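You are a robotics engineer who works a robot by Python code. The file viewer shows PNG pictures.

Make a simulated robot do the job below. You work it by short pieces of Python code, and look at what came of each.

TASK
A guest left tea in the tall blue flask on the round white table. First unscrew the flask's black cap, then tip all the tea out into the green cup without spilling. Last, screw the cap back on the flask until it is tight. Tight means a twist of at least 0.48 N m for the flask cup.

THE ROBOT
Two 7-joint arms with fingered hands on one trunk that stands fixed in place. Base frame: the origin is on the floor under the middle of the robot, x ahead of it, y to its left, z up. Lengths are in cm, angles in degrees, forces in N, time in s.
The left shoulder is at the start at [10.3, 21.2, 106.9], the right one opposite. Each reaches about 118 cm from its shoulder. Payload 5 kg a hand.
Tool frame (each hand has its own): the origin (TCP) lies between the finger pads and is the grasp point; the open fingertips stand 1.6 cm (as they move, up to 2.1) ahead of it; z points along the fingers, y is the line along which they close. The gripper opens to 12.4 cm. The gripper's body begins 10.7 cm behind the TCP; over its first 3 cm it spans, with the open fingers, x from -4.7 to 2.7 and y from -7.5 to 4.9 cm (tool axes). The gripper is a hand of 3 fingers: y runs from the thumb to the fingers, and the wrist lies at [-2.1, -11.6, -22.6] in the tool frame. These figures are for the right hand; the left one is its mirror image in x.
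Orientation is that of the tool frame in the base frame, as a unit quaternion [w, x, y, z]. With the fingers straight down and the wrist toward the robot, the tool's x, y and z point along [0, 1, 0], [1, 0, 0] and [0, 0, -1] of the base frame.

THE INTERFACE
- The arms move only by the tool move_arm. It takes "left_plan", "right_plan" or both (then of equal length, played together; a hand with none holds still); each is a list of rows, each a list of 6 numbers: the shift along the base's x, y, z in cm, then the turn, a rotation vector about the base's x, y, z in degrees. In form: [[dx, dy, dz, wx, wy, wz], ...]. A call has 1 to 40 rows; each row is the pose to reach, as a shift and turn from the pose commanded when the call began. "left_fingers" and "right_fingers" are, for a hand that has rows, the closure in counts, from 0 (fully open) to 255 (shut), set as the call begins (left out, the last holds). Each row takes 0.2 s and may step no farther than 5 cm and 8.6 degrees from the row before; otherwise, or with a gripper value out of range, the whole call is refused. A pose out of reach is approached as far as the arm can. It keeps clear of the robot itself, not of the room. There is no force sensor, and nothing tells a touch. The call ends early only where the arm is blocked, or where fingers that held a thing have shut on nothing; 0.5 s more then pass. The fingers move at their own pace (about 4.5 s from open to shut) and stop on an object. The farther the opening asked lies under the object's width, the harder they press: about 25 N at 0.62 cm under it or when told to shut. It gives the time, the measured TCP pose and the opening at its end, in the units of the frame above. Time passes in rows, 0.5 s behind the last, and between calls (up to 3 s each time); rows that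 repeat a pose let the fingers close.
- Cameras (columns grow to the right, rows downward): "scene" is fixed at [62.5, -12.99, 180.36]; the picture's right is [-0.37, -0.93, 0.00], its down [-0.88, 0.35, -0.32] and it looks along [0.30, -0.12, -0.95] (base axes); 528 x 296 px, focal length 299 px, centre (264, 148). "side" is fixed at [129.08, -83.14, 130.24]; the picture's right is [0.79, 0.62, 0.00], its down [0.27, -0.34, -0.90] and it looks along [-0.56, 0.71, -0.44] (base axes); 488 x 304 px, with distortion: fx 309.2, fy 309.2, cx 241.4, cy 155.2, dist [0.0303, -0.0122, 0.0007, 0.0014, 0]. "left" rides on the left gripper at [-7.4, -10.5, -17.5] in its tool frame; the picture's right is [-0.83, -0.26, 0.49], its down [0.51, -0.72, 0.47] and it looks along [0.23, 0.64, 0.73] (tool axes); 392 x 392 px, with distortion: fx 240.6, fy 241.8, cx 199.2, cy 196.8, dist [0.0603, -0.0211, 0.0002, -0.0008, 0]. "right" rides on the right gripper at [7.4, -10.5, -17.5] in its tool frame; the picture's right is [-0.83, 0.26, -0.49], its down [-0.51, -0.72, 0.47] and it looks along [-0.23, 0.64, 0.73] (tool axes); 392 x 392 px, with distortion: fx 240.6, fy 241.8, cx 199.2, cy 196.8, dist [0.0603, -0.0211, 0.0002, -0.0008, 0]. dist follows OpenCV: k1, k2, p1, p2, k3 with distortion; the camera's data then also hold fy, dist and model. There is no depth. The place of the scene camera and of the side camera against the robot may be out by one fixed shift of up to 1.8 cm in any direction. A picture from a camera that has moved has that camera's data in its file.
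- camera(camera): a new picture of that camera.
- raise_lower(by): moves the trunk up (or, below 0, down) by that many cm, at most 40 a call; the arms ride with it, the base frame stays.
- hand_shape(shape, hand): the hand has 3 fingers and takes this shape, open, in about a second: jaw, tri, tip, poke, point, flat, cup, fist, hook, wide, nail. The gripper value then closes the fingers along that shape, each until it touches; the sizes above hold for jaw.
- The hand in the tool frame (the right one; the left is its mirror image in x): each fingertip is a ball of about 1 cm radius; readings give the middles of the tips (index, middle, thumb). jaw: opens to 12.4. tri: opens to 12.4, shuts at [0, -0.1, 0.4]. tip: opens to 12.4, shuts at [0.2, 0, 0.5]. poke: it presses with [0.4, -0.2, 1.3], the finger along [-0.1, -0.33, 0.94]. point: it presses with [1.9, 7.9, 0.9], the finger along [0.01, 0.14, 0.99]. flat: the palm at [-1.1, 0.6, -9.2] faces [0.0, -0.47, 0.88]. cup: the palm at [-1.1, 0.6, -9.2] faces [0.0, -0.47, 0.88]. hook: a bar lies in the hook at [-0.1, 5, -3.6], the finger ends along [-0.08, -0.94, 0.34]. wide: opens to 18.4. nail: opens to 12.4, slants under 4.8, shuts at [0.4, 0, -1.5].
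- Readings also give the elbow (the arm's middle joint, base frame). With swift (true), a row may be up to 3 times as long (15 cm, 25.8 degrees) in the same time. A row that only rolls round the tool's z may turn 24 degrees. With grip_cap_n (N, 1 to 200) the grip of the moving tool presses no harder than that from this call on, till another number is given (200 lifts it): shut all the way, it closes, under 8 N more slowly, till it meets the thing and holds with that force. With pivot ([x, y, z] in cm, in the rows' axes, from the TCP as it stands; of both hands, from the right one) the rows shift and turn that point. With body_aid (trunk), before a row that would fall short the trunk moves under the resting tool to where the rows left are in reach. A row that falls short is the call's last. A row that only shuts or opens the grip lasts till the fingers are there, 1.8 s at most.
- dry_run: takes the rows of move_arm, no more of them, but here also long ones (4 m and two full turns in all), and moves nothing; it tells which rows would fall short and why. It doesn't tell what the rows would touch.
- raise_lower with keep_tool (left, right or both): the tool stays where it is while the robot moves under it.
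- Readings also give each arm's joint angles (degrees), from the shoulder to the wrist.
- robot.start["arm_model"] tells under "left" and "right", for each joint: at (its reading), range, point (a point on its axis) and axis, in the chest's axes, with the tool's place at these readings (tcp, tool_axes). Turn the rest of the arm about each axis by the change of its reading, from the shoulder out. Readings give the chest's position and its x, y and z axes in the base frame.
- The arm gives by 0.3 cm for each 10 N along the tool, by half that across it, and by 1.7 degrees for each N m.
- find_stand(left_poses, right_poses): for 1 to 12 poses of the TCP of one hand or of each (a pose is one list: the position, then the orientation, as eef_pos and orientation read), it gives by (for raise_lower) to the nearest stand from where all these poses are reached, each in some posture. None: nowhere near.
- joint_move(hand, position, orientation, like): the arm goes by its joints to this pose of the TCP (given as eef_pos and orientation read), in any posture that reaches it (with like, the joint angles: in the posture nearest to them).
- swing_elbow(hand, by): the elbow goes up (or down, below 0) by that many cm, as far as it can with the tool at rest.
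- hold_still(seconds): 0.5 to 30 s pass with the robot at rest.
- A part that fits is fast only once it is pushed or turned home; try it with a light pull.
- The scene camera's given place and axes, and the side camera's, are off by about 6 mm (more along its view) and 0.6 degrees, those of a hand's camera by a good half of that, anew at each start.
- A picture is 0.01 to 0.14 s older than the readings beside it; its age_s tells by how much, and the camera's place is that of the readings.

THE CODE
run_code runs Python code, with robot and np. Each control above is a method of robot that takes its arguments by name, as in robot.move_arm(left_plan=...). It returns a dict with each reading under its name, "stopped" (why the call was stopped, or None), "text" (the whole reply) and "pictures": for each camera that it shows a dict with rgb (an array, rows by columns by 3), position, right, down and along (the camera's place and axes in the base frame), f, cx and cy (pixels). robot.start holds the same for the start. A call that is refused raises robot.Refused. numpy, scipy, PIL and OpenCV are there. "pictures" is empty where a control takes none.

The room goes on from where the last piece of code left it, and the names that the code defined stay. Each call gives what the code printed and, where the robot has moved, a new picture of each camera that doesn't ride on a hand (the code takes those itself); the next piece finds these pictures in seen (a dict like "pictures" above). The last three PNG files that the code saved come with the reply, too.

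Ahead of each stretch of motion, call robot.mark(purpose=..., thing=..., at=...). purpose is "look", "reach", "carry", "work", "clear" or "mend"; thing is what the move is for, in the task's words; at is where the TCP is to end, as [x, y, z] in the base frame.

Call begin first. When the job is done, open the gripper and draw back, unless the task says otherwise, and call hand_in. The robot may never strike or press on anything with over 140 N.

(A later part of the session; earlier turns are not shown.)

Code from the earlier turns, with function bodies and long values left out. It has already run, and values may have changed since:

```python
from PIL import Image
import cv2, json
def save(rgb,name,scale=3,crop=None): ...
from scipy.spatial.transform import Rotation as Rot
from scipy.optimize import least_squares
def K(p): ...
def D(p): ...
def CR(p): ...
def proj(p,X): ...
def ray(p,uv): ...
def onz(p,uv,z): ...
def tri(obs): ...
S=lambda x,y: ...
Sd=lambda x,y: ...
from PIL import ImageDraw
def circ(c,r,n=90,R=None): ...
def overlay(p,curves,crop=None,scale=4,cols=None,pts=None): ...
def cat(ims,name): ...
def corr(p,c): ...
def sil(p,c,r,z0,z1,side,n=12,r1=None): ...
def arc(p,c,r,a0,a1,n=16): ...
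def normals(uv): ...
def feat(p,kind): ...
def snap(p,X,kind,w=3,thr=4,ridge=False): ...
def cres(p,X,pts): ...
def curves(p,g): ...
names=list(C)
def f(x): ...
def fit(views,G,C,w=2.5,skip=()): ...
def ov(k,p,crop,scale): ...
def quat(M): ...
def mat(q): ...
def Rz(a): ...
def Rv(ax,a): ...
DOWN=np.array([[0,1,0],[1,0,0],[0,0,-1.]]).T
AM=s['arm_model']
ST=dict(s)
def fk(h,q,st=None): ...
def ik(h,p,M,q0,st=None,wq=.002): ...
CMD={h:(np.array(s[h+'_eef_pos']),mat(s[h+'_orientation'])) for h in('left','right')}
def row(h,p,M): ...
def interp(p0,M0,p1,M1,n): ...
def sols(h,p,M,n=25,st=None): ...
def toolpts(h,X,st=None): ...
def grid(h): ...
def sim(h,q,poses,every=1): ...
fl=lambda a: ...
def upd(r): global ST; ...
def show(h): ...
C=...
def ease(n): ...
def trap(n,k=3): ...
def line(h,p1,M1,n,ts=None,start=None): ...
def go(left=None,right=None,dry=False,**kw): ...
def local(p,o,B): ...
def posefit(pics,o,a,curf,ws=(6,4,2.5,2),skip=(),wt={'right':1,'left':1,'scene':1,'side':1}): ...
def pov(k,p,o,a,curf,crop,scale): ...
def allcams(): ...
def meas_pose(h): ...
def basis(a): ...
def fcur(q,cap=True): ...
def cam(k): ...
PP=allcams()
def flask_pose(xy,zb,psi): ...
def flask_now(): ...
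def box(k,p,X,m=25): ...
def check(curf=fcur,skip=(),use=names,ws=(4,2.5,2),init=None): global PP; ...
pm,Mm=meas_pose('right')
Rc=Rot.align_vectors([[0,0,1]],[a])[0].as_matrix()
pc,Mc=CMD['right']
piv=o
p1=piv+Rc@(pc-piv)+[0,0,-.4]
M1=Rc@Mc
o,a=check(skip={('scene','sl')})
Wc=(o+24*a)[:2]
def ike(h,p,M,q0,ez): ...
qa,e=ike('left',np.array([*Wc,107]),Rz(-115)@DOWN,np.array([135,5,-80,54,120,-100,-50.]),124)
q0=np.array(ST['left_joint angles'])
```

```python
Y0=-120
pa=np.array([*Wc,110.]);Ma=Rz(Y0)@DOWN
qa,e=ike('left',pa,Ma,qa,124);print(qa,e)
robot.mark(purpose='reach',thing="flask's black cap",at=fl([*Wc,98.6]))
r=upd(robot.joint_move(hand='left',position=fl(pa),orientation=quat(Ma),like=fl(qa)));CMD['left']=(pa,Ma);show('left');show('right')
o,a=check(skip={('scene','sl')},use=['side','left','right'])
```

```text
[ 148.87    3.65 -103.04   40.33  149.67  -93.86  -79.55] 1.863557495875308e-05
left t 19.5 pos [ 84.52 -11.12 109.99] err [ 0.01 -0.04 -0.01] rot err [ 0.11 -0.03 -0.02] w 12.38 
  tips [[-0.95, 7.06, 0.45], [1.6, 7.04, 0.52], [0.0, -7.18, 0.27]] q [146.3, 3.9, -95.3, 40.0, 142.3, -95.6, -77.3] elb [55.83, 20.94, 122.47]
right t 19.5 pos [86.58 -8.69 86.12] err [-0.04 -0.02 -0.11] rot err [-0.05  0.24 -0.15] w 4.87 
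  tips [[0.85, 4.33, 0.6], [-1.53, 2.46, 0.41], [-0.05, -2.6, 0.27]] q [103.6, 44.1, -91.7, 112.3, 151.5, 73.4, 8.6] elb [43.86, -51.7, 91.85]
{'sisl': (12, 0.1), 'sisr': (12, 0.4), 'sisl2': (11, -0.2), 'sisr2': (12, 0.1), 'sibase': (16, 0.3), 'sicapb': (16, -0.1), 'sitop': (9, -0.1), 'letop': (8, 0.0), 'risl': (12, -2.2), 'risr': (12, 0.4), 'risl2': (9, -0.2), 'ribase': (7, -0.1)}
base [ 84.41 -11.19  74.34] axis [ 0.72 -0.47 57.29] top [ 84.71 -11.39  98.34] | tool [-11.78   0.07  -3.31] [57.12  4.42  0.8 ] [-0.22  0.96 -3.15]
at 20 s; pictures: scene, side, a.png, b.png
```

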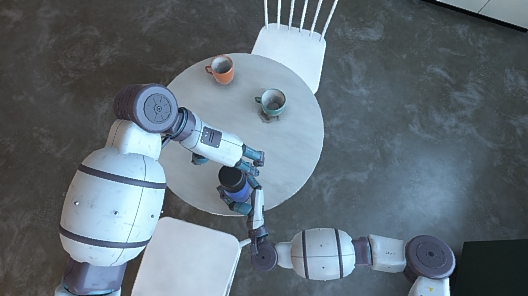

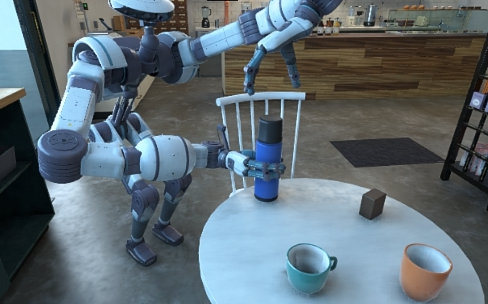

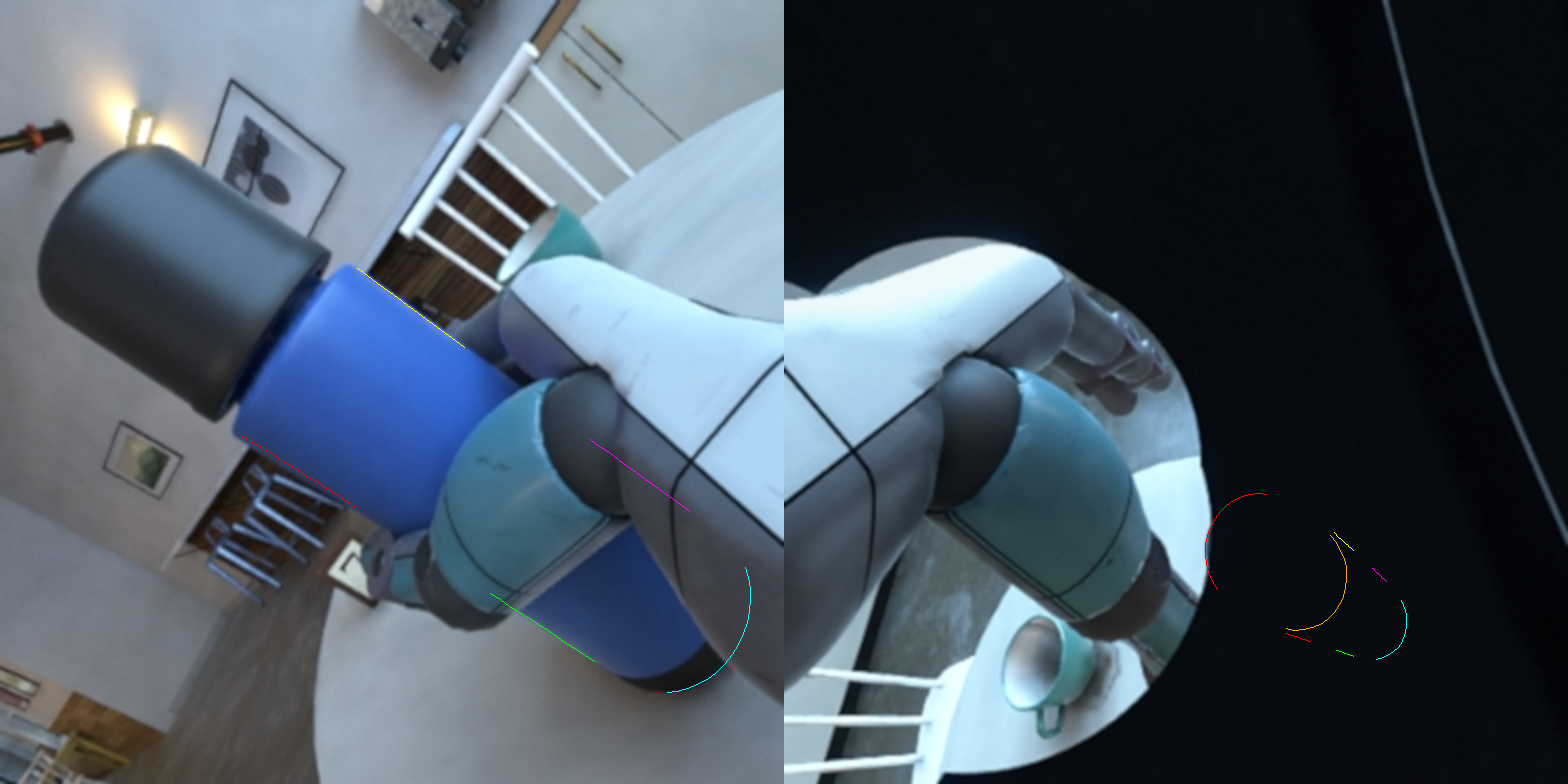

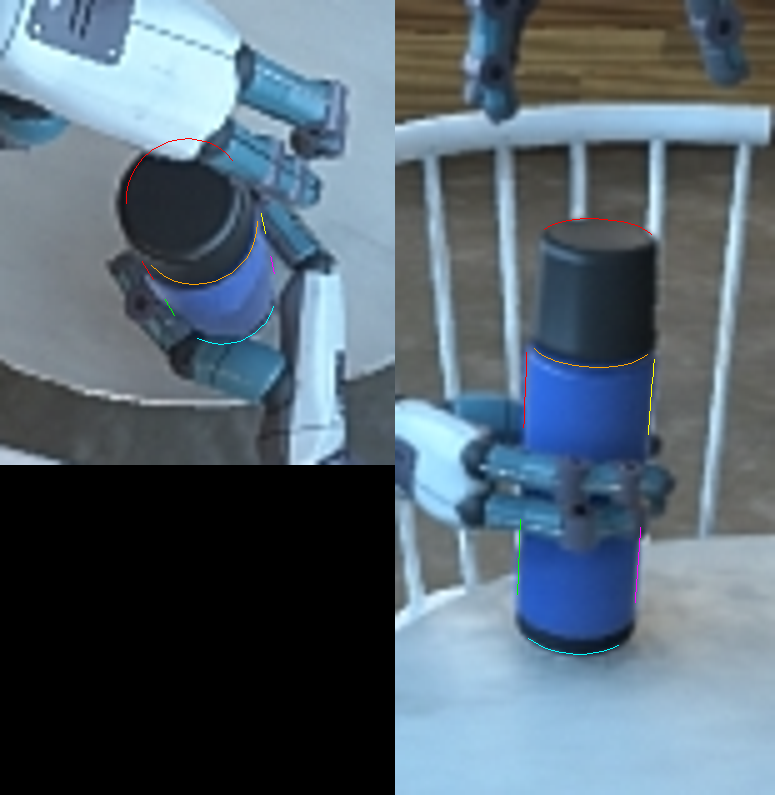

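```python
ZC=98.5
Wc=np.array([84.5,-11.1])
robot.mark(purpose='reach',thing="flask's black cap",at=fl([*Wc,ZC]))
go(left=line('left',[*Wc,ZC],Ma,7),left_fingers=65)
Ra=cam('right')
r=go(left=[CMD['left']]*2,left_fingers=255);show('right')
print([l for l in r['text'].split('\n') if 'allow' in l])
Rb=cam('right')
def look(extra=None):
    global PP
    PP=allcams()
    cat([overlay(PP['scene'],[],(190,130,290,230),7),overlay(PP['side'],[],(220,80,320,210),6)],'b.png')
    cat([overlay(p,[],None,2) for p in ([extra] if extra else [PP['left']])+[PP['right']]],'a.png')
look(Ra)
```

```text
left t 21.3 pos [ 84.55 -11.12  98.42] err [ 0.05 -0.02 -0.08] rot err [ 0.19 -0.17  0.09] w 9.23 
  tips [[-0.82, 5.55, 0.51], [1.52, 5.63, 0.51], [0.0, -5.72, 0.35]] q [137.9, 8.4, -92.7, 50.4, 134.9, -87.5, -76.6] elb [57.25, 24.69, 115.81]
left t 23.1 pos [ 84.55 -11.1   98.44] err [ 0.05  0.   -0.06] rot err [ 0.19 -0.17  0.09] w 6.29 
  tips [[-0.92, 4.35, 0.52], [1.67, 4.05, 0.53], [0.02, -4.17, 0.42]] q [137.9, 8.4, -92.8, 50.5, 134.9, -87.5, -76.6] elb [57.25, 24.69, 115.81]
right t 23.1 pos [86.59 -8.68 86.12] err [-0.03 -0.01 -0.11] rot err [-0.05  0.24 -0.15] w 4.82 
  tips [[0.85, 4.33, 0.6], [-1.53, 2.46, 0.41], [-0.05, -2.62, 0.05]] q [103.5, 44.0, -91.8, 112.2, 151.5, 73.3, 8.7] elb [43.99, -51.81, 92.03]
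["left joints allow a turn about the tool's z of: [30.0, -230.0]"]
at 23 s; pictures: scene, side, b.png, a.png
```

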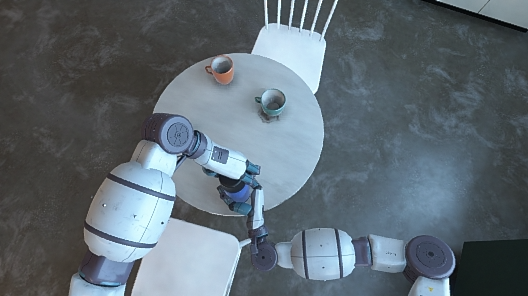

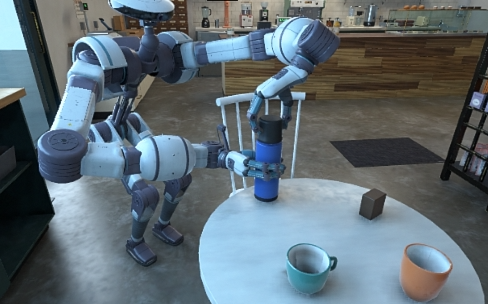

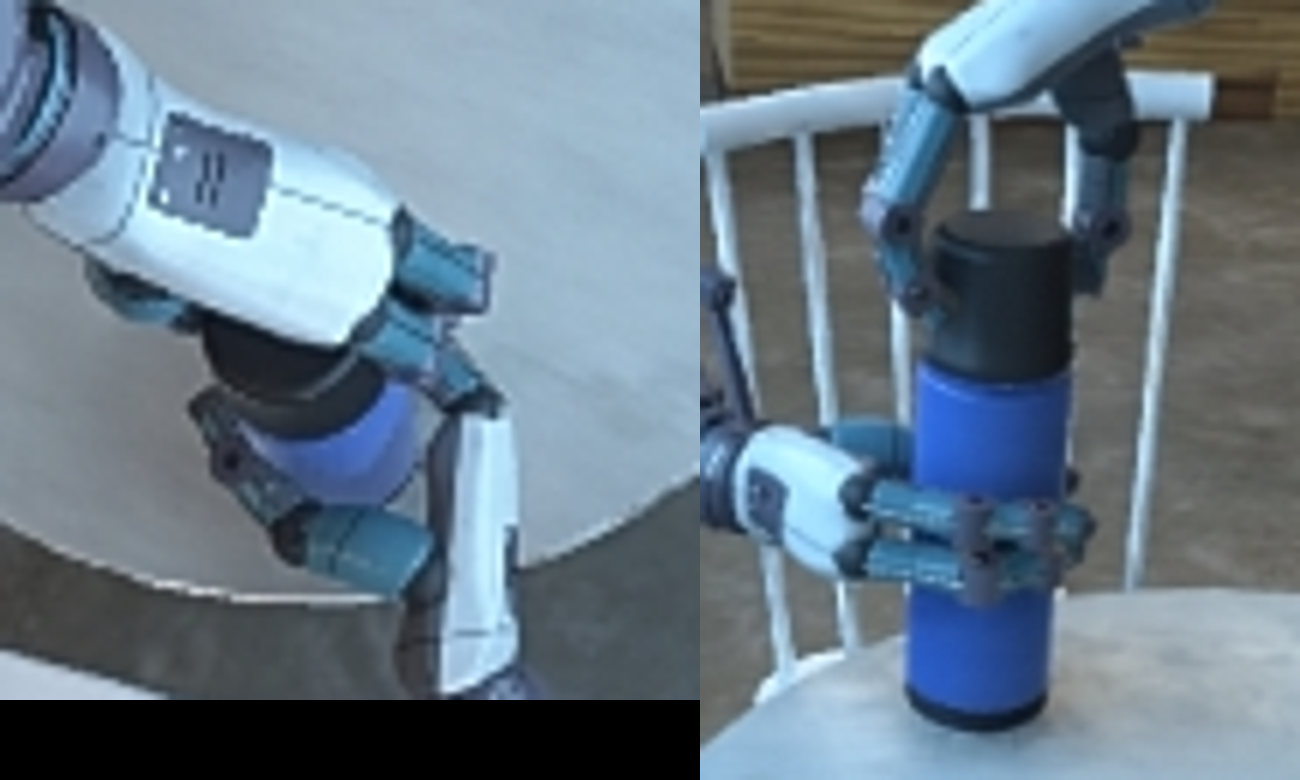

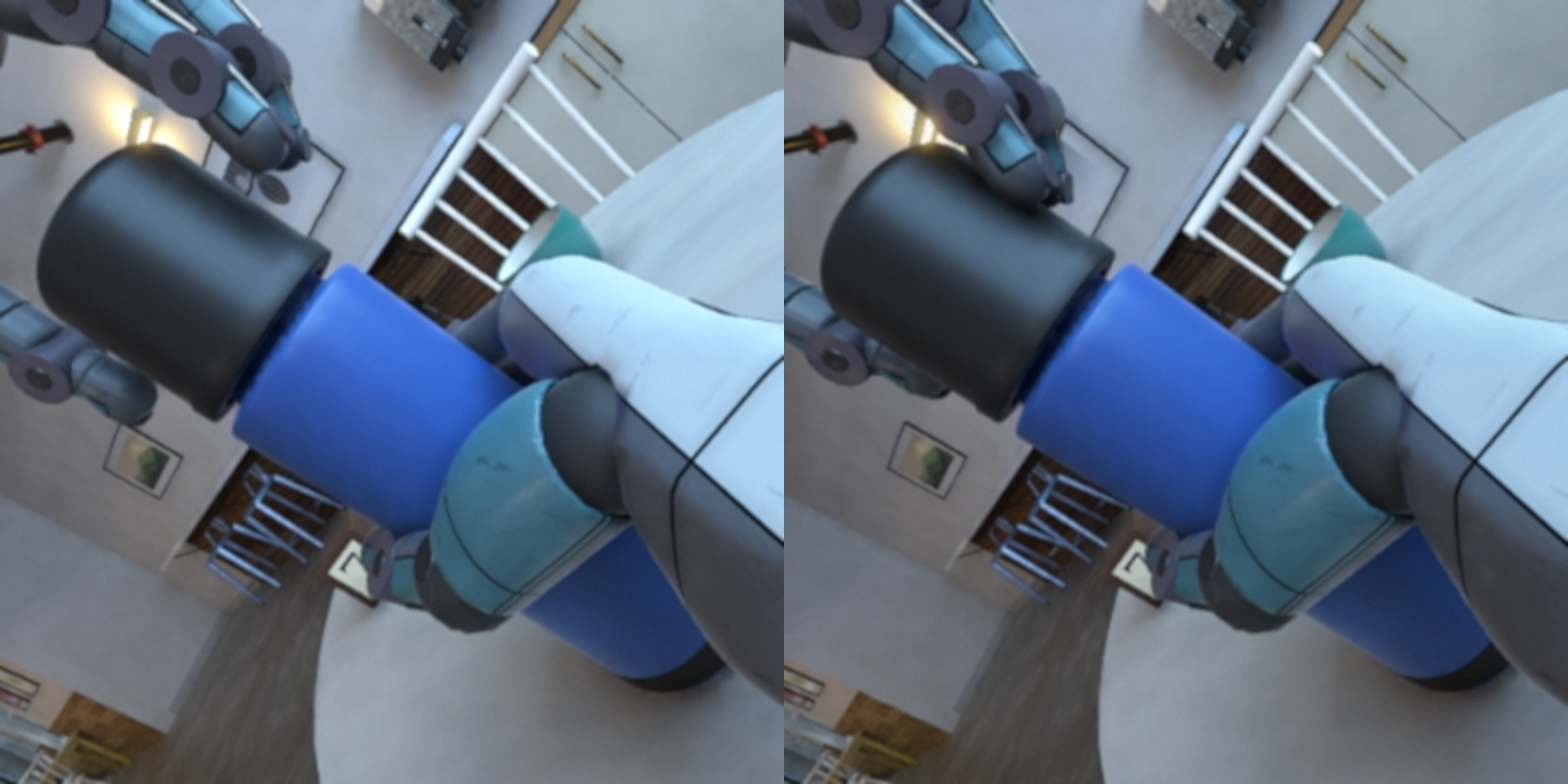

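```python
YAW=Y0
def turn(to,dz=0,rate=7,xy=None,**kw):
    global YAW
    n=int(np.ceil(abs(to-YAW)/rate))+3; p0=CMD['left'][0]; p1=p0+[0,0,dz]
    if xy is not None: p1[:2]=xy
    ps=[(p0+(p1-p0)*t,Rz(YAW+(to-YAW)*t)@DOWN) for t in trap(n)]
    YAW=to
    r=go(left=ps,**kw); show('right'); return r
robot.mark(purpose='work',thing="flask's black cap",at=fl([*Wc,ZC+.2]))
turn(-55,.07,rate=5)
look(Rb)
```

```text
left t 26.8 pos [ 84.37 -10.97  98.56] err [-0.13  0.13 -0.01] rot err [ 0.66  0.57 -0.09] w 6.13 
  tips [[-0.82, 4.29, 0.56], [1.5, 3.98, 0.42], [-0.17, -4.19, 0.4]] q [154.7, 18.8, -114.7, 81.8, 118.7, -44.1, -0.3] elb [52.16, 33.6, 126.84]
right t 26.8 pos [86.74 -8.73 86.14] err [ 0.12 -0.06 -0.09] rot err [0.02 0.28 0.44] w 4.12 
  tips [[0.73, 3.87, 0.53], [-1.64, 1.94, 0.28], [0.01, -2.55, 0.31]] q [103.6, 44.3, -91.7, 112.2, 151.5, 72.6, 8.7] elb [43.83, -51.81, 92.16]
at 27 s; pictures: scene, side, b.png, a.png
```

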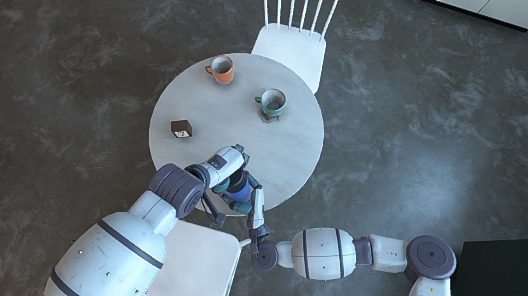

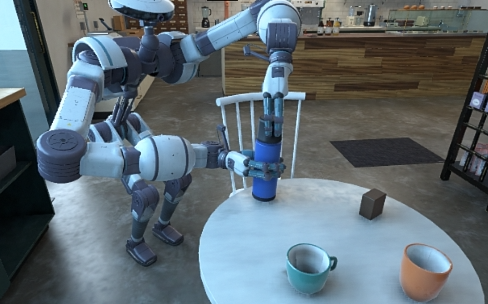

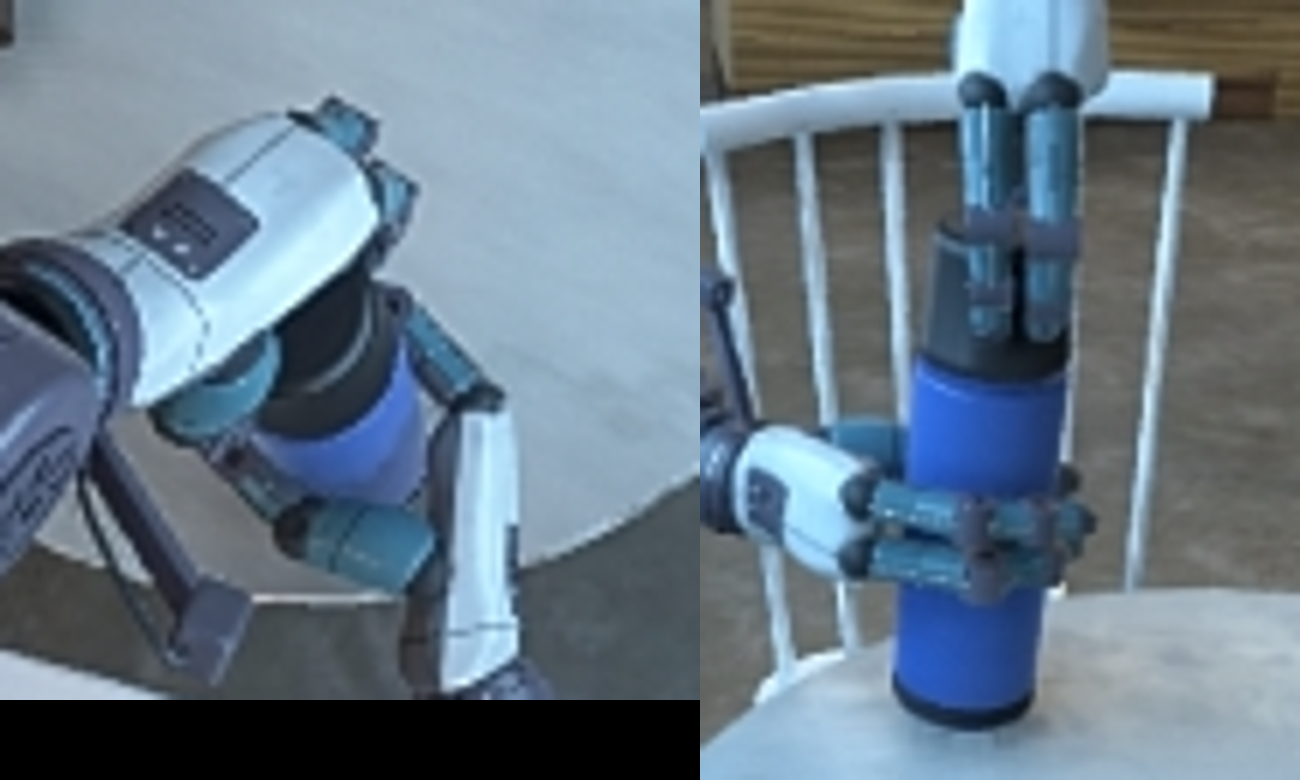

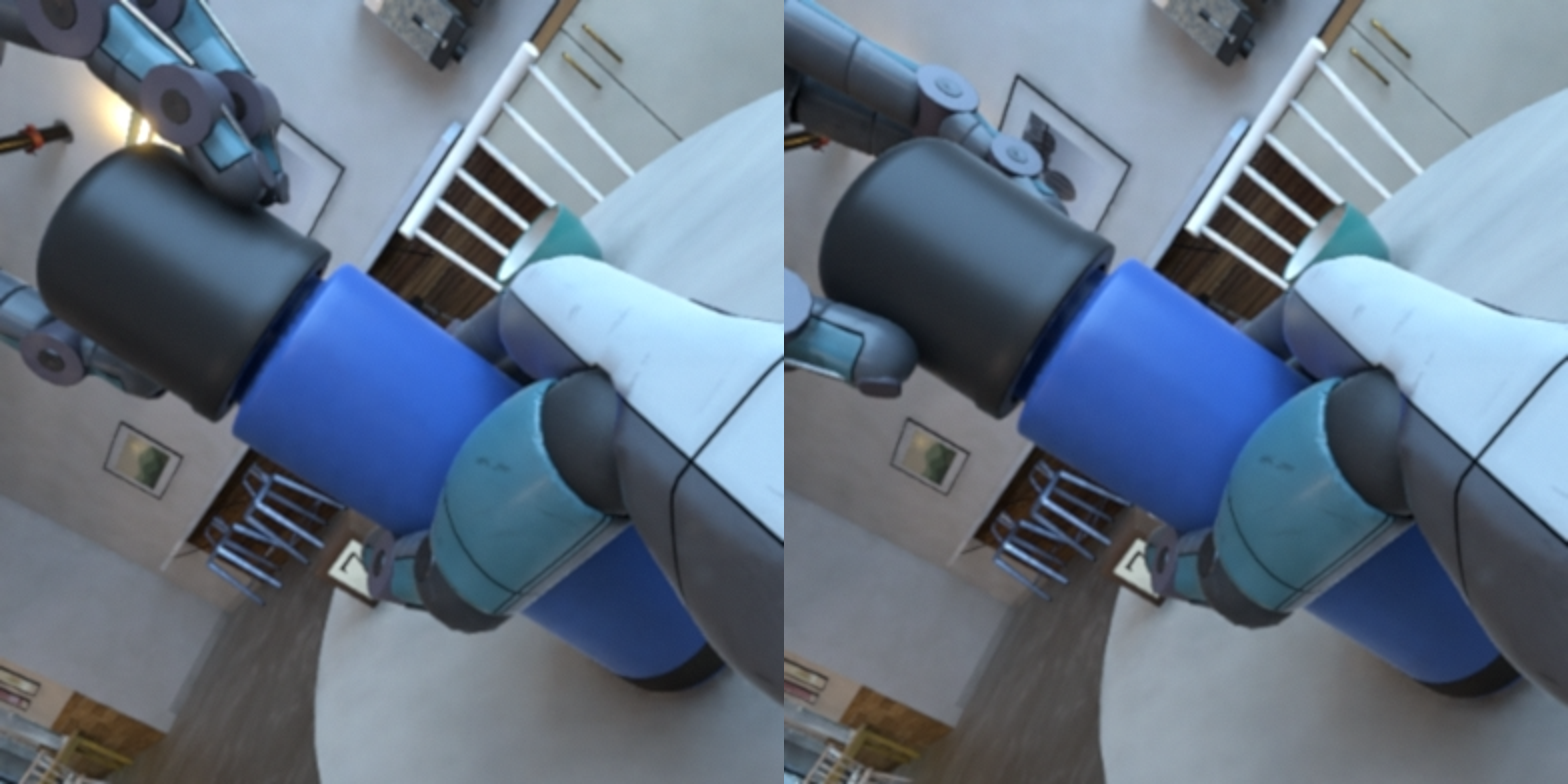

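```python
def rect(p,target,up=(0,0,1),half=(6,6),ppc=50):
    q=corr(p,C[p['name']]); v=np.array(target)-q['position']; up=np.array(up,float); up/=np.linalg.norm(up)
    v=v-up*(v@up); v/=np.linalg.norm(v); rt=np.cross(v,up)
    xs=np.arange(-half[0],half[0],1/ppc); zs=np.arange(half[1],-half[1],-1/ppc)
    X=np.array(target)+xs[None,:,None]*rt+zs[:,None,None]*up
    uv=proj(q,X.reshape(-1,3)).reshape(len(zs),len(xs),2).astype(np.float32)-.5
    return cv2.remap(np.asarray(p['rgb']).astype(np.uint8),uv[...,0],uv[...,1],cv2.INTER_CUBIC)
def rectim(p,target,up=(0,0,1),half=(6,6),ppc=50,gam=.7):
    a=(255*(rect(p,target,up,half,ppc)/255.)**gam).astype(np.uint8); im=Image.fromarray(a); d=ImageDraw.Draw(im)
    for i in range(-int(half[1]),int(half[1])+1):
        y=(half[1]-i)*ppc; d.line([(0,y),(14,y)],fill='red'); d.text((16,y-5),f'{target[2]+i:.1f}',fill='red'); d.line([(im.width-14,y),(im.width,y)],fill='red')
        d.line([(half[0]*ppc-4,y),(half[0]*ppc+4,y)],fill='red');d.line([(half[0]*ppc,y-4),(half[0]*ppc,y+4)],fill='red')
    for i in range(-int(half[0]),int(half[0])+1):
        x=(half[0]+i)*ppc; d.line([(x,im.height-14),(x,im.height)],fill='red')
    return im
def camavg(k,n=4):
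    ps=[cam(k) for _ in range(n)]; p=dict(ps[0]); p['rgb']=np.mean([q['rgb'] for q in ps],0); return p
Rc1=camavg('right')
nocap=lambda q:fcur(q,False)
o,a=check(nocap,skip={('scene','sl')})
cat([rectim(p,[*Wc,94.],half=(5,3),ppc=75) for p in(Rb,Rc1)],'c.png')
```

```text
code5:13: RuntimeWarning: invalid value encountered in sqrt
  q=np.array(c[:2])+rr*(nrm*np.sqrt(1-(rr/d)**2)-v*rr/d); out.append([*q,z0+(z1-z0)*t])
{'scsr': (12, -0.1), 'sisl': (12, 0.1), 'sisr': (12, 0.7), 'sisl2': (11, -0.1), 'sisr2': (12, 0.1), 'sibase': (16, -0.1), 'lesl': (5, -1.8), 'lesr': (12, 0.2), 'lesl2': (2, 3.1), 'lesr2': (5, -3.1), 'lebase': (11, 0.8), 'risl': (12, -0.4), 'risr': (12, 2.1), 'risl2': (10, 0.2), 'ribase': (6, 0.2)}
base [ 83.86 -11.61  74.28] axis [ 1.51  0.53 57.28] top [ 84.5  -11.39  98.27] | tool [-11.85  -0.05  -4.11] [57.13  3.99  2.02] [-0.28  0.76 -3.71]
at 27 s; pictures: a.png, b.png, c.png
```

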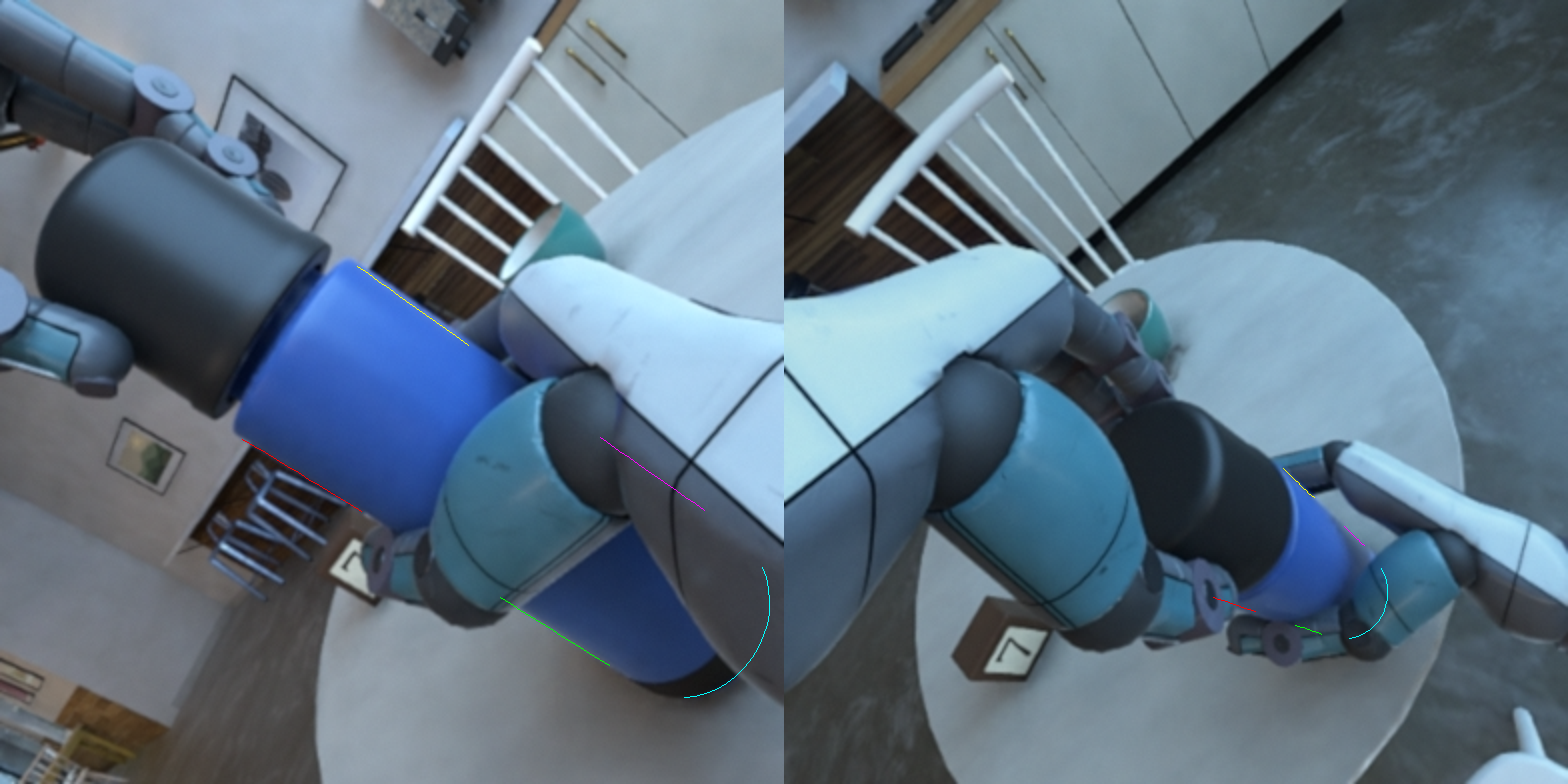

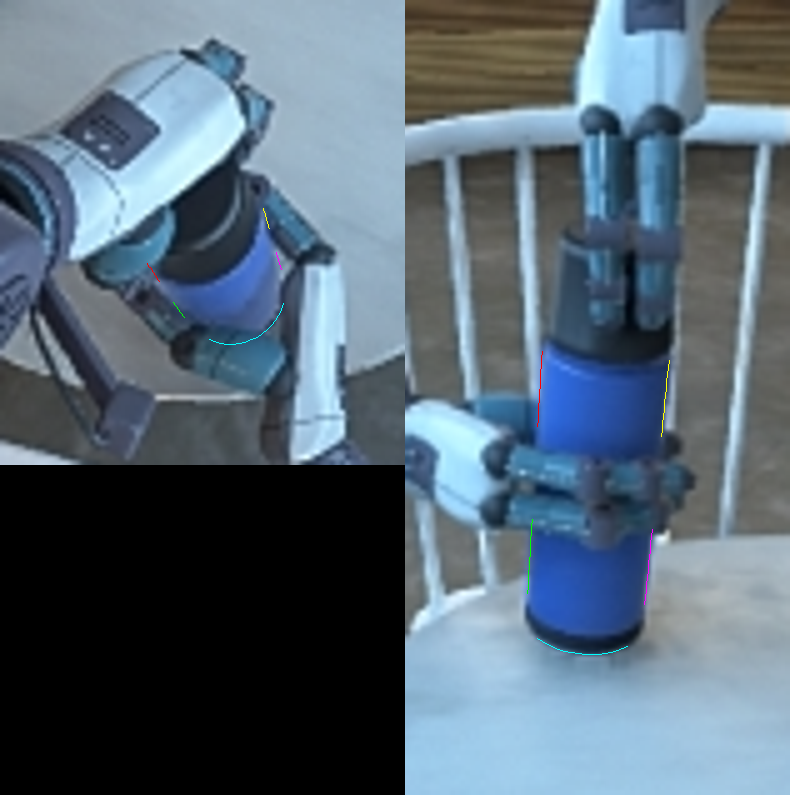

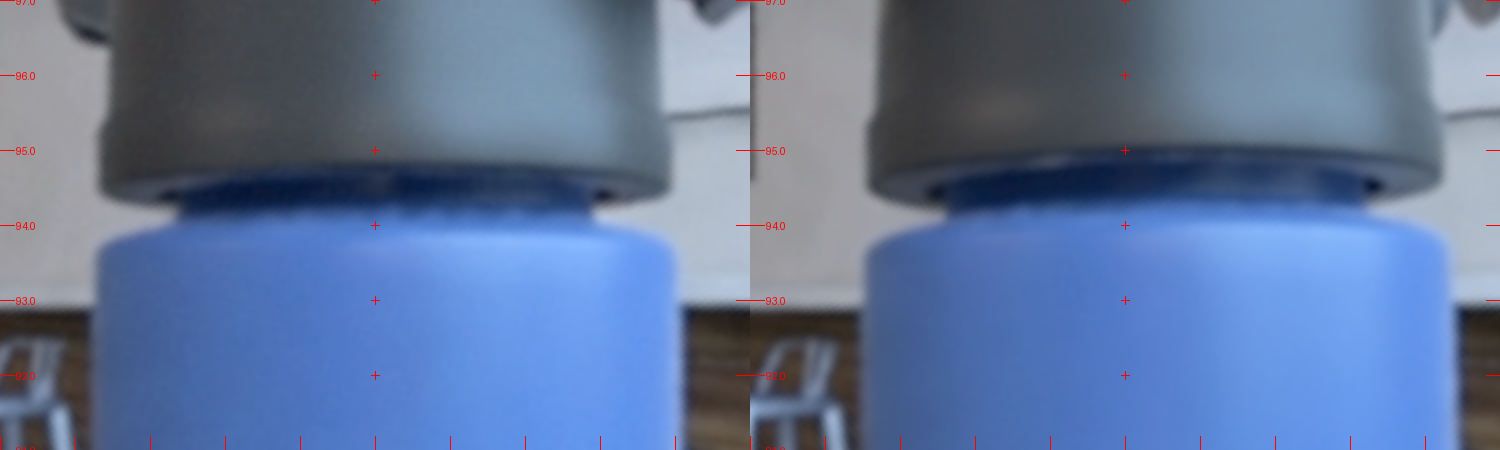

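```python
def level_right(o,a,piv,shift=(0,0,0)):
    Rc=Rot.align_vectors([[0,0,1]],[a])[0].as_matrix(); pc,Mc=CMD['right']
    return piv+Rc@(pc-piv)+shift,Rc@Mc
def turn(to,dz=0,rate=7,xy=None,right=None,**kw):
    global YAW
    n=int(np.ceil(abs(to-YAW)/rate))+3; p0=CMD['left'][0]; p1=p0+[0,0,dz]
    if xy is not None: p1[:2]=xy
    ps=[(p0+(p1-p0)*t,Rz(YAW+(to-YAW)*t)@DOWN) for t in trap(n)]
    YAW=to
    r=go(left=ps,right=None if right is None else line('right',*right,n,ts=np.minimum(1,np.arange(1,n+1)/5)),**kw)
    if right is None: show('right')
    return r
robot.mark(purpose='work',thing="flask's black cap",at=fl([*Wc,ZC+.22]))
turn(80,.15,rate=7,right=level_right(o,a,o+24*a,(0.05,0,0)))
Rc2=camavg('right')
o,a=check(nocap,skip={('scene','sl')},use=['side','right','scene'],init=(np.array([84.5,-11.3,74.2]),np.array([0,0,1.])))
cat([rectim(p,[*Wc,94.],half=(5,3),ppc=75) for p in(Rb,Rc2)],'c.png')
```

```text
left t 32.0 pos [ 84.44 -11.07  98.72] err [-0.06  0.03  0.  ] rot err [-0.57  0.05  0.13] w 6.15 
  tips [[-0.82, 4.29, 0.56], [1.64, 4.06, 0.48], [0.1, -4.27, 0.35]] q [145.8, -3.6, -102.9, 59.1, 88.2, -115.4, 134.9] elb [55.55, 14.45, 121.44]
right t 32.0 pos [86.94 -8.46 86.34] err [-0.05  0.1   0.02] rot err [0.18 0.91 0.58] w 4.16 
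  tips [[0.81, 3.99, 0.53], [-1.64, 1.94, 0.28], [0.01, -2.51, 0.25]] q [103.2, 43.7, -91.4, 111.3, 150.4, 72.3, 10.0] elb [44.12, -51.55, 91.97]
{'sisl': (12, 0.0), 'sisr': (12, 0.3), 'sisl2': (10, -0.1), 'sisr2': (12, 0.1), 'sibase': (16, 0.0), 'risl': (12, -1.1), 'risr': (12, 1.8), 'risl2': (10, -0.0), 'ribase': (5, -0.0)}
base [ 84.13 -11.29  74.36] axis [ 2.04  0.2  57.26] top [ 84.98 -11.21  98.35] | tool [-11.88  -0.06  -4.26] [57.02  4.51  3.37] [-0.34  0.85 -3.58]
at 32 s; pictures: scene, side, a.png, b.png, c.png
```

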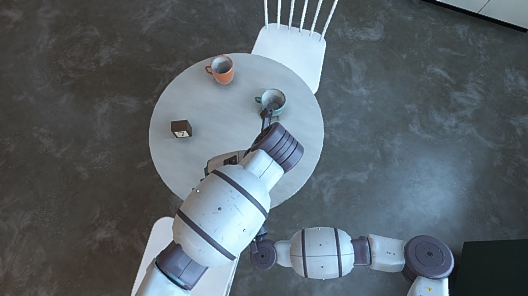

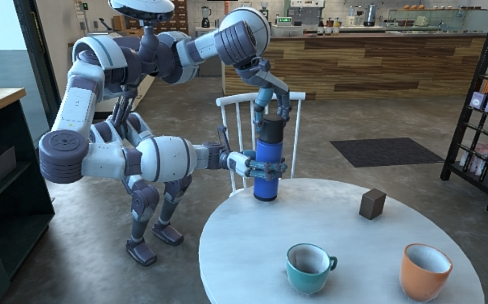

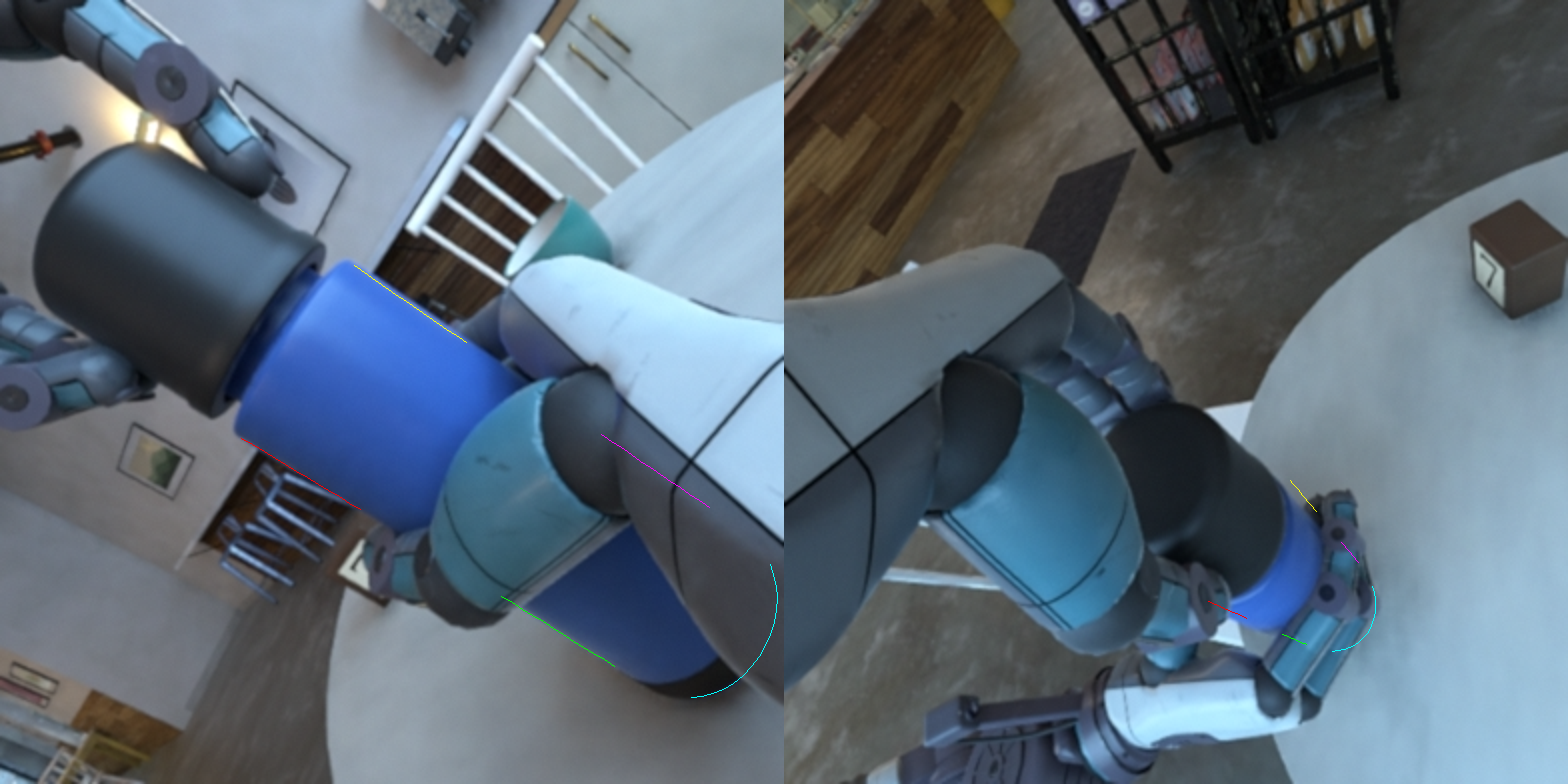

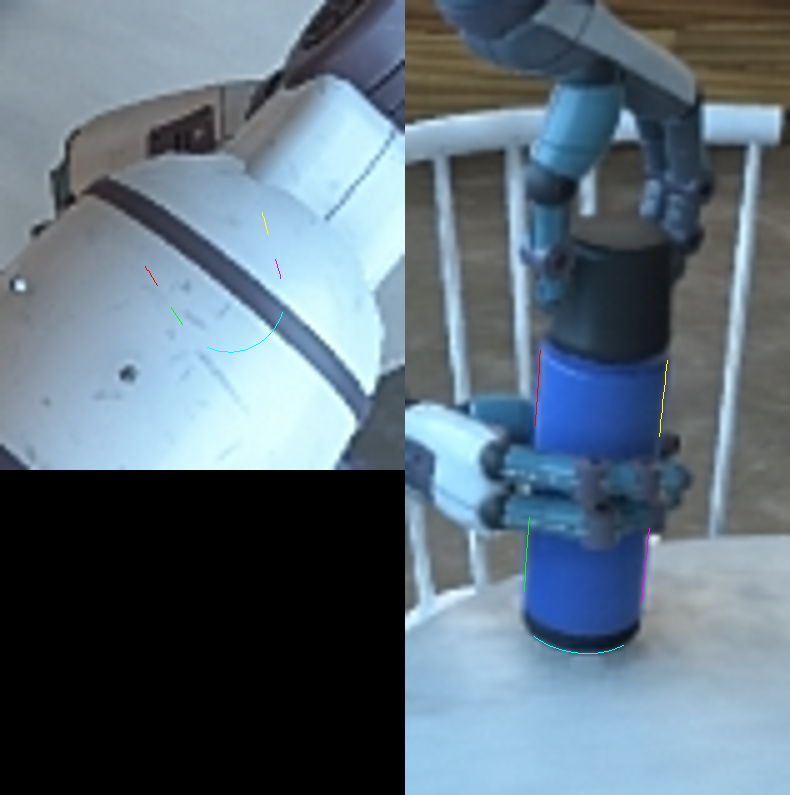

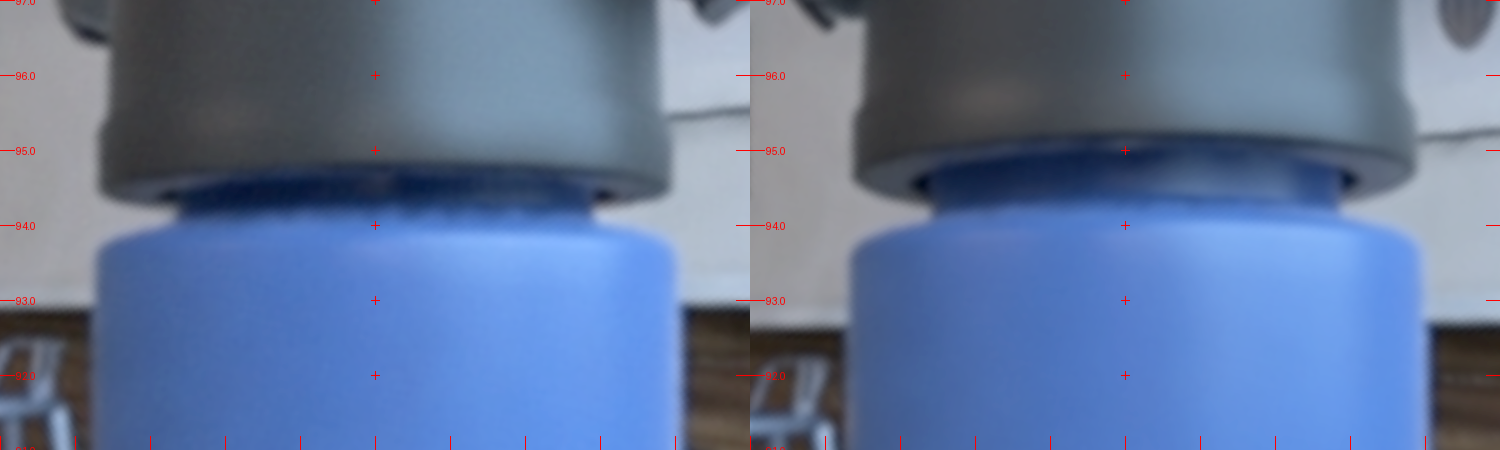

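```python
def rewind(to,rate=14,fingers=70):
    global YAW
    n=int(np.ceil(abs(to-YAW)/rate))+3; p0=CMD['left'][0]
    ps=[CMD['left']]+[(p0,Rz(YAW+(to-YAW)*t)@DOWN) for t in trap(n)]
    rows=[[0,0,0,0,0,0]]+[[0,0,0,0,0,float((to-YAW)*t)] for t in trap(n)]
    r=upd(robot.move_arm(left_plan=rows,left_fingers=fingers)); YAW=to; CMD['left']=ps[-1]; show('left');show('right')
    if r.get('stopped'): raise RuntimeError
robot.mark(purpose='reach',thing="flask's black cap",at=fl(CMD['left'][0]))
rewind(-120)
Rc3=camavg('right')
o,a=check(nocap,skip={('scene','sl')},use=['side','right','scene'],init=(np.array([84.3,-11.3,74.2]),np.array([0.01,0,1.])))
cat([rectim(p,[*Wc,94.],half=(5,3),ppc=75) for p in(Rb,Rc3)],'c.png')
```

```text
left t 37.3 pos [ 84.57 -11.22  98.69] err [ 0.07 -0.12 -0.03] rot err [-0.36 -0.02  0.09] w 9.06 
  tips [[-0.83, 5.35, 0.5], [1.59, 5.46, 0.57], [0.01, -5.69, 0.29]] q [131.2, 7.9, -76.5, 50.5, 120.4, -93.2, -72.1] elb [57.8, 24.56, 111.3]
right t 37.3 pos [86.97 -8.62 86.33] err [-0.02 -0.06  0.01] rot err [-0.03  0.24  0.33] w 4.18 
  tips [[0.69, 4.02, 0.55], [-1.64, 1.94, 0.28], [-0.04, -2.39, 0.25]] q [103.0, 43.7, -91.5, 111.3, 149.4, 72.8, 10.0] elb [44.14, -51.67, 91.91]
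{'sisl': (12, -0.0), 'sisr': (12, 0.4), 'sisl2': (11, -0.1), 'sisr2': (12, 0.1), 'sibase': (16, 0.0), 'risl': (12, -0.4), 'risr': (12, 2.3), 'risl2': (10, 0.1), 'ribase': (5, 0.0), 'scsr': (5, -0.5)}
base [ 84.34 -11.42  74.35] axis [ 0.75  0.05 57.3 ] top [ 84.65 -11.4   98.34] | tool [-11.87  -0.07  -4.19] [57.07  4.44  2.67] [-0.32  0.82 -3.65]
at 37 s; pictures: scene, side, a.png, b.png, c.png
```

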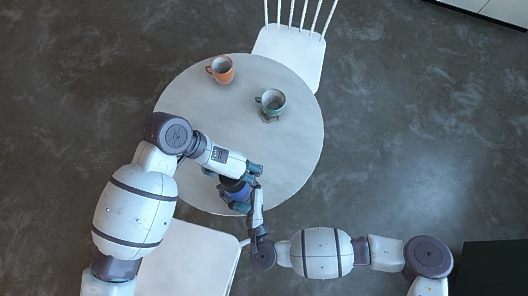

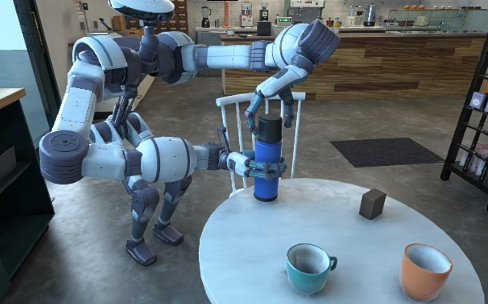

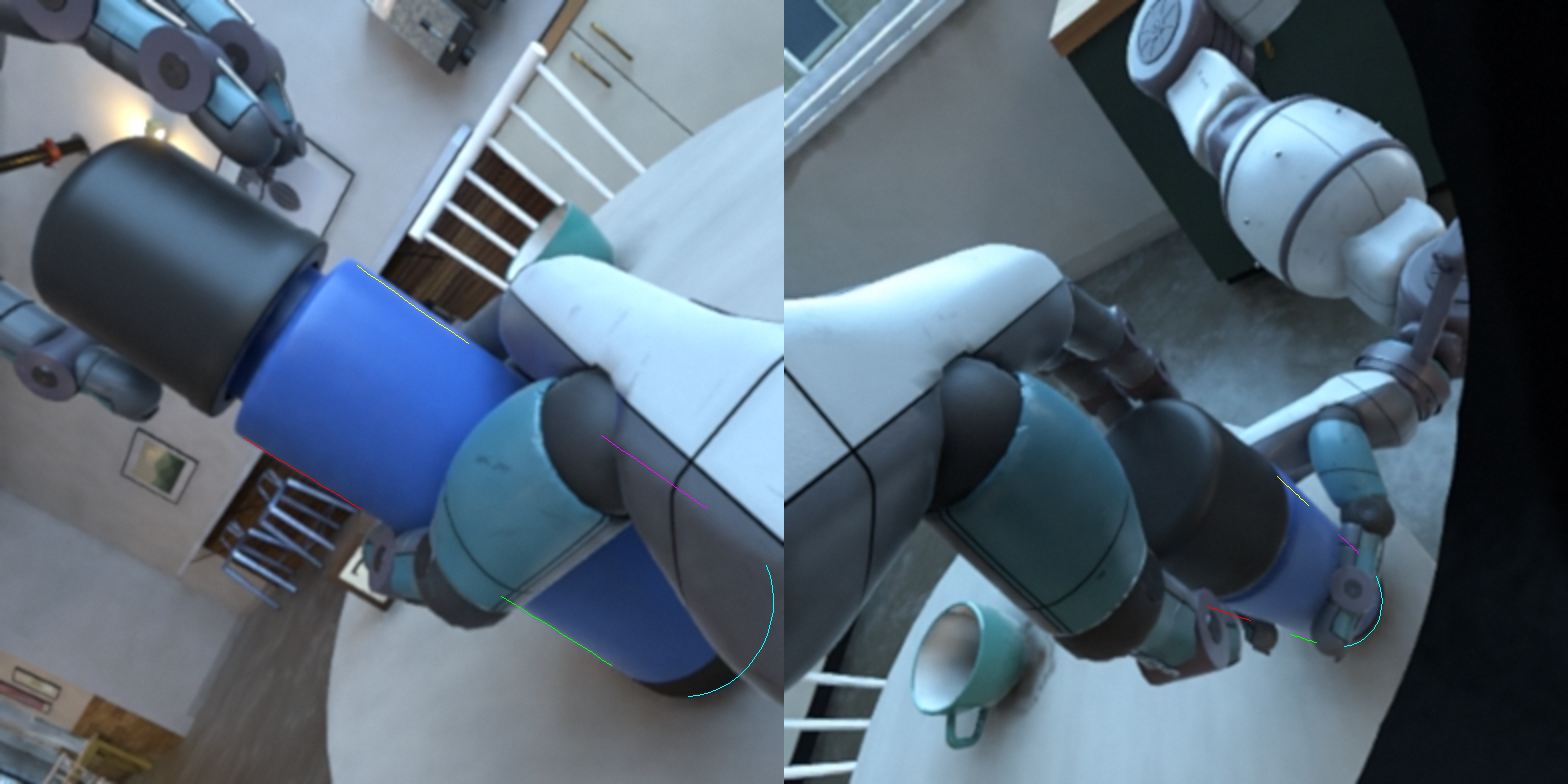

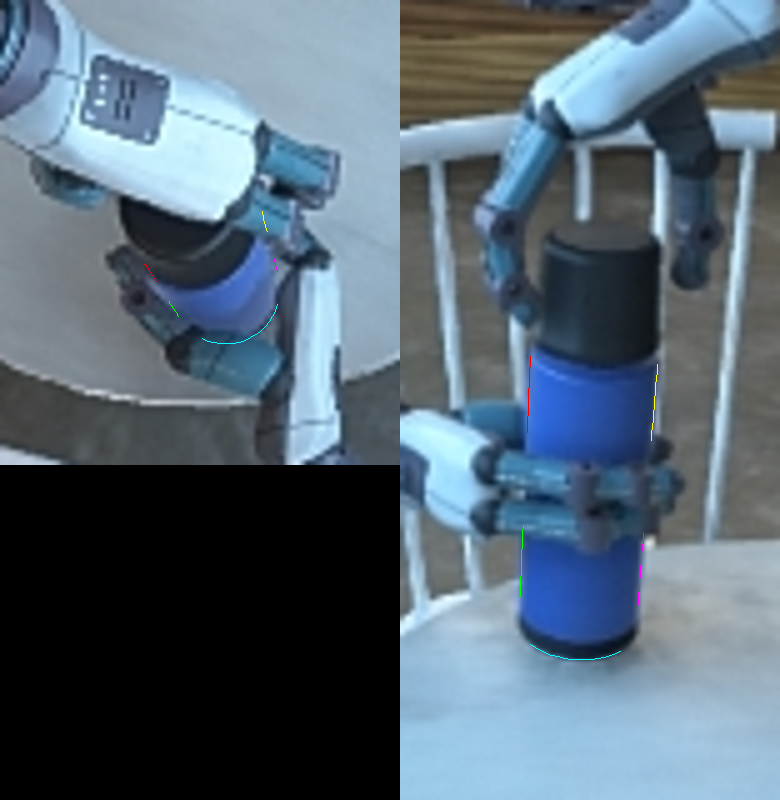

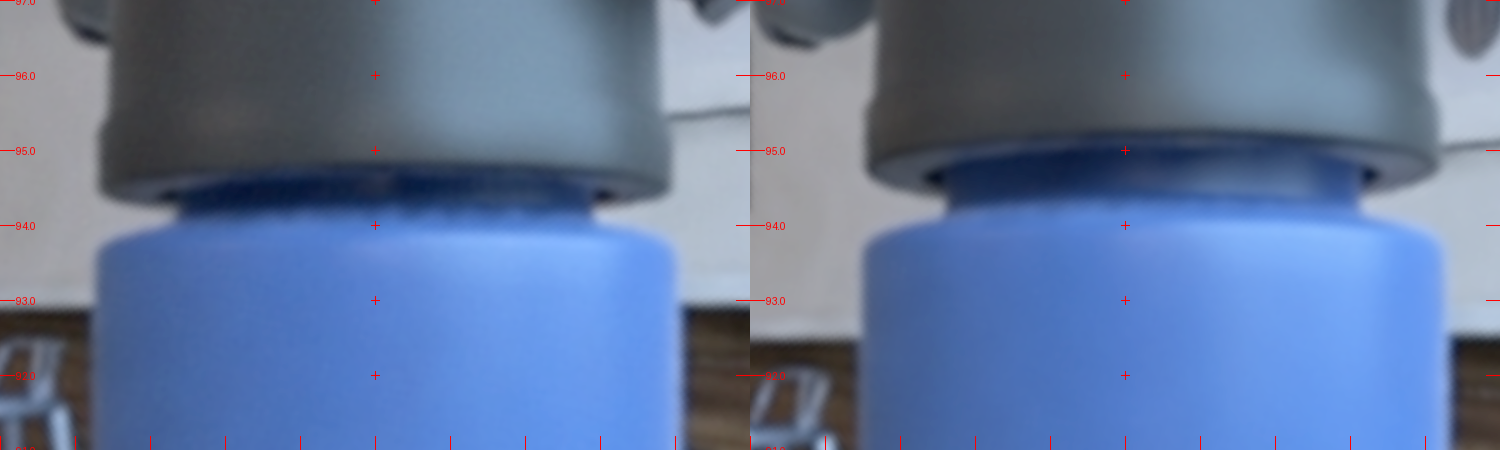

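```python
Wc=np.array([84.5,-11.22])
robot.mark(purpose='work',thing="flask's black cap",at=fl([*Wc,99.3]))
go(left=[CMD['left']],left_fingers=255)
turn(60,.6,rate=7,xy=Wc)
Rc4=camavg('right')
look()
cat([rectim(p,[*Wc,94.],half=(5,3),ppc=75) for p in(Rc3,Rc4)],'c.png')
```

```text
left t 39.1 pos [ 84.57 -11.22  98.69] err [ 0.07 -0.12 -0.03] rot err [-0.33  0.09  0.2 ] w 6.38 
  tips [[-0.93, 4.26, 0.48], [1.57, 3.97, 0.52], [0.05, -4.27, 0.4]] q [131.2, 7.9, -76.5, 50.5, 120.4, -93.2, -72.0] elb [57.81, 24.33, 111.2]
left t 45.1 pos [ 84.39 -11.42  99.37] err [-0.11 -0.2   0.05] rot err [-0.2  -0.3  -0.02] w 6.24 
  tips [[-0.84, 4.26, 0.5], [1.58, 3.91, 0.46], [0.02, -4.34, 0.34]] q [149.9, 0.6, -106.0, 69.6, 85.9, -104.8, 121.8] elb [54.72, 18.21, 124.38]
right t 45.1 pos [87.11 -8.55 86.34] err [0.12 0.01 0.02] rot err [0.76 0.73 0.1 ] w 4.22 
  tips [[0.86, 4.0, 0.52], [-1.64, 1.94, 0.28], [0.01, -2.29, 0.04]] q [102.9, 43.7, -91.0, 111.4, 150.2, 72.7, 10.2] elb [43.99, -51.36, 91.67]
at 45 s; pictures: scene, side, b.png, a.png, c.png
```

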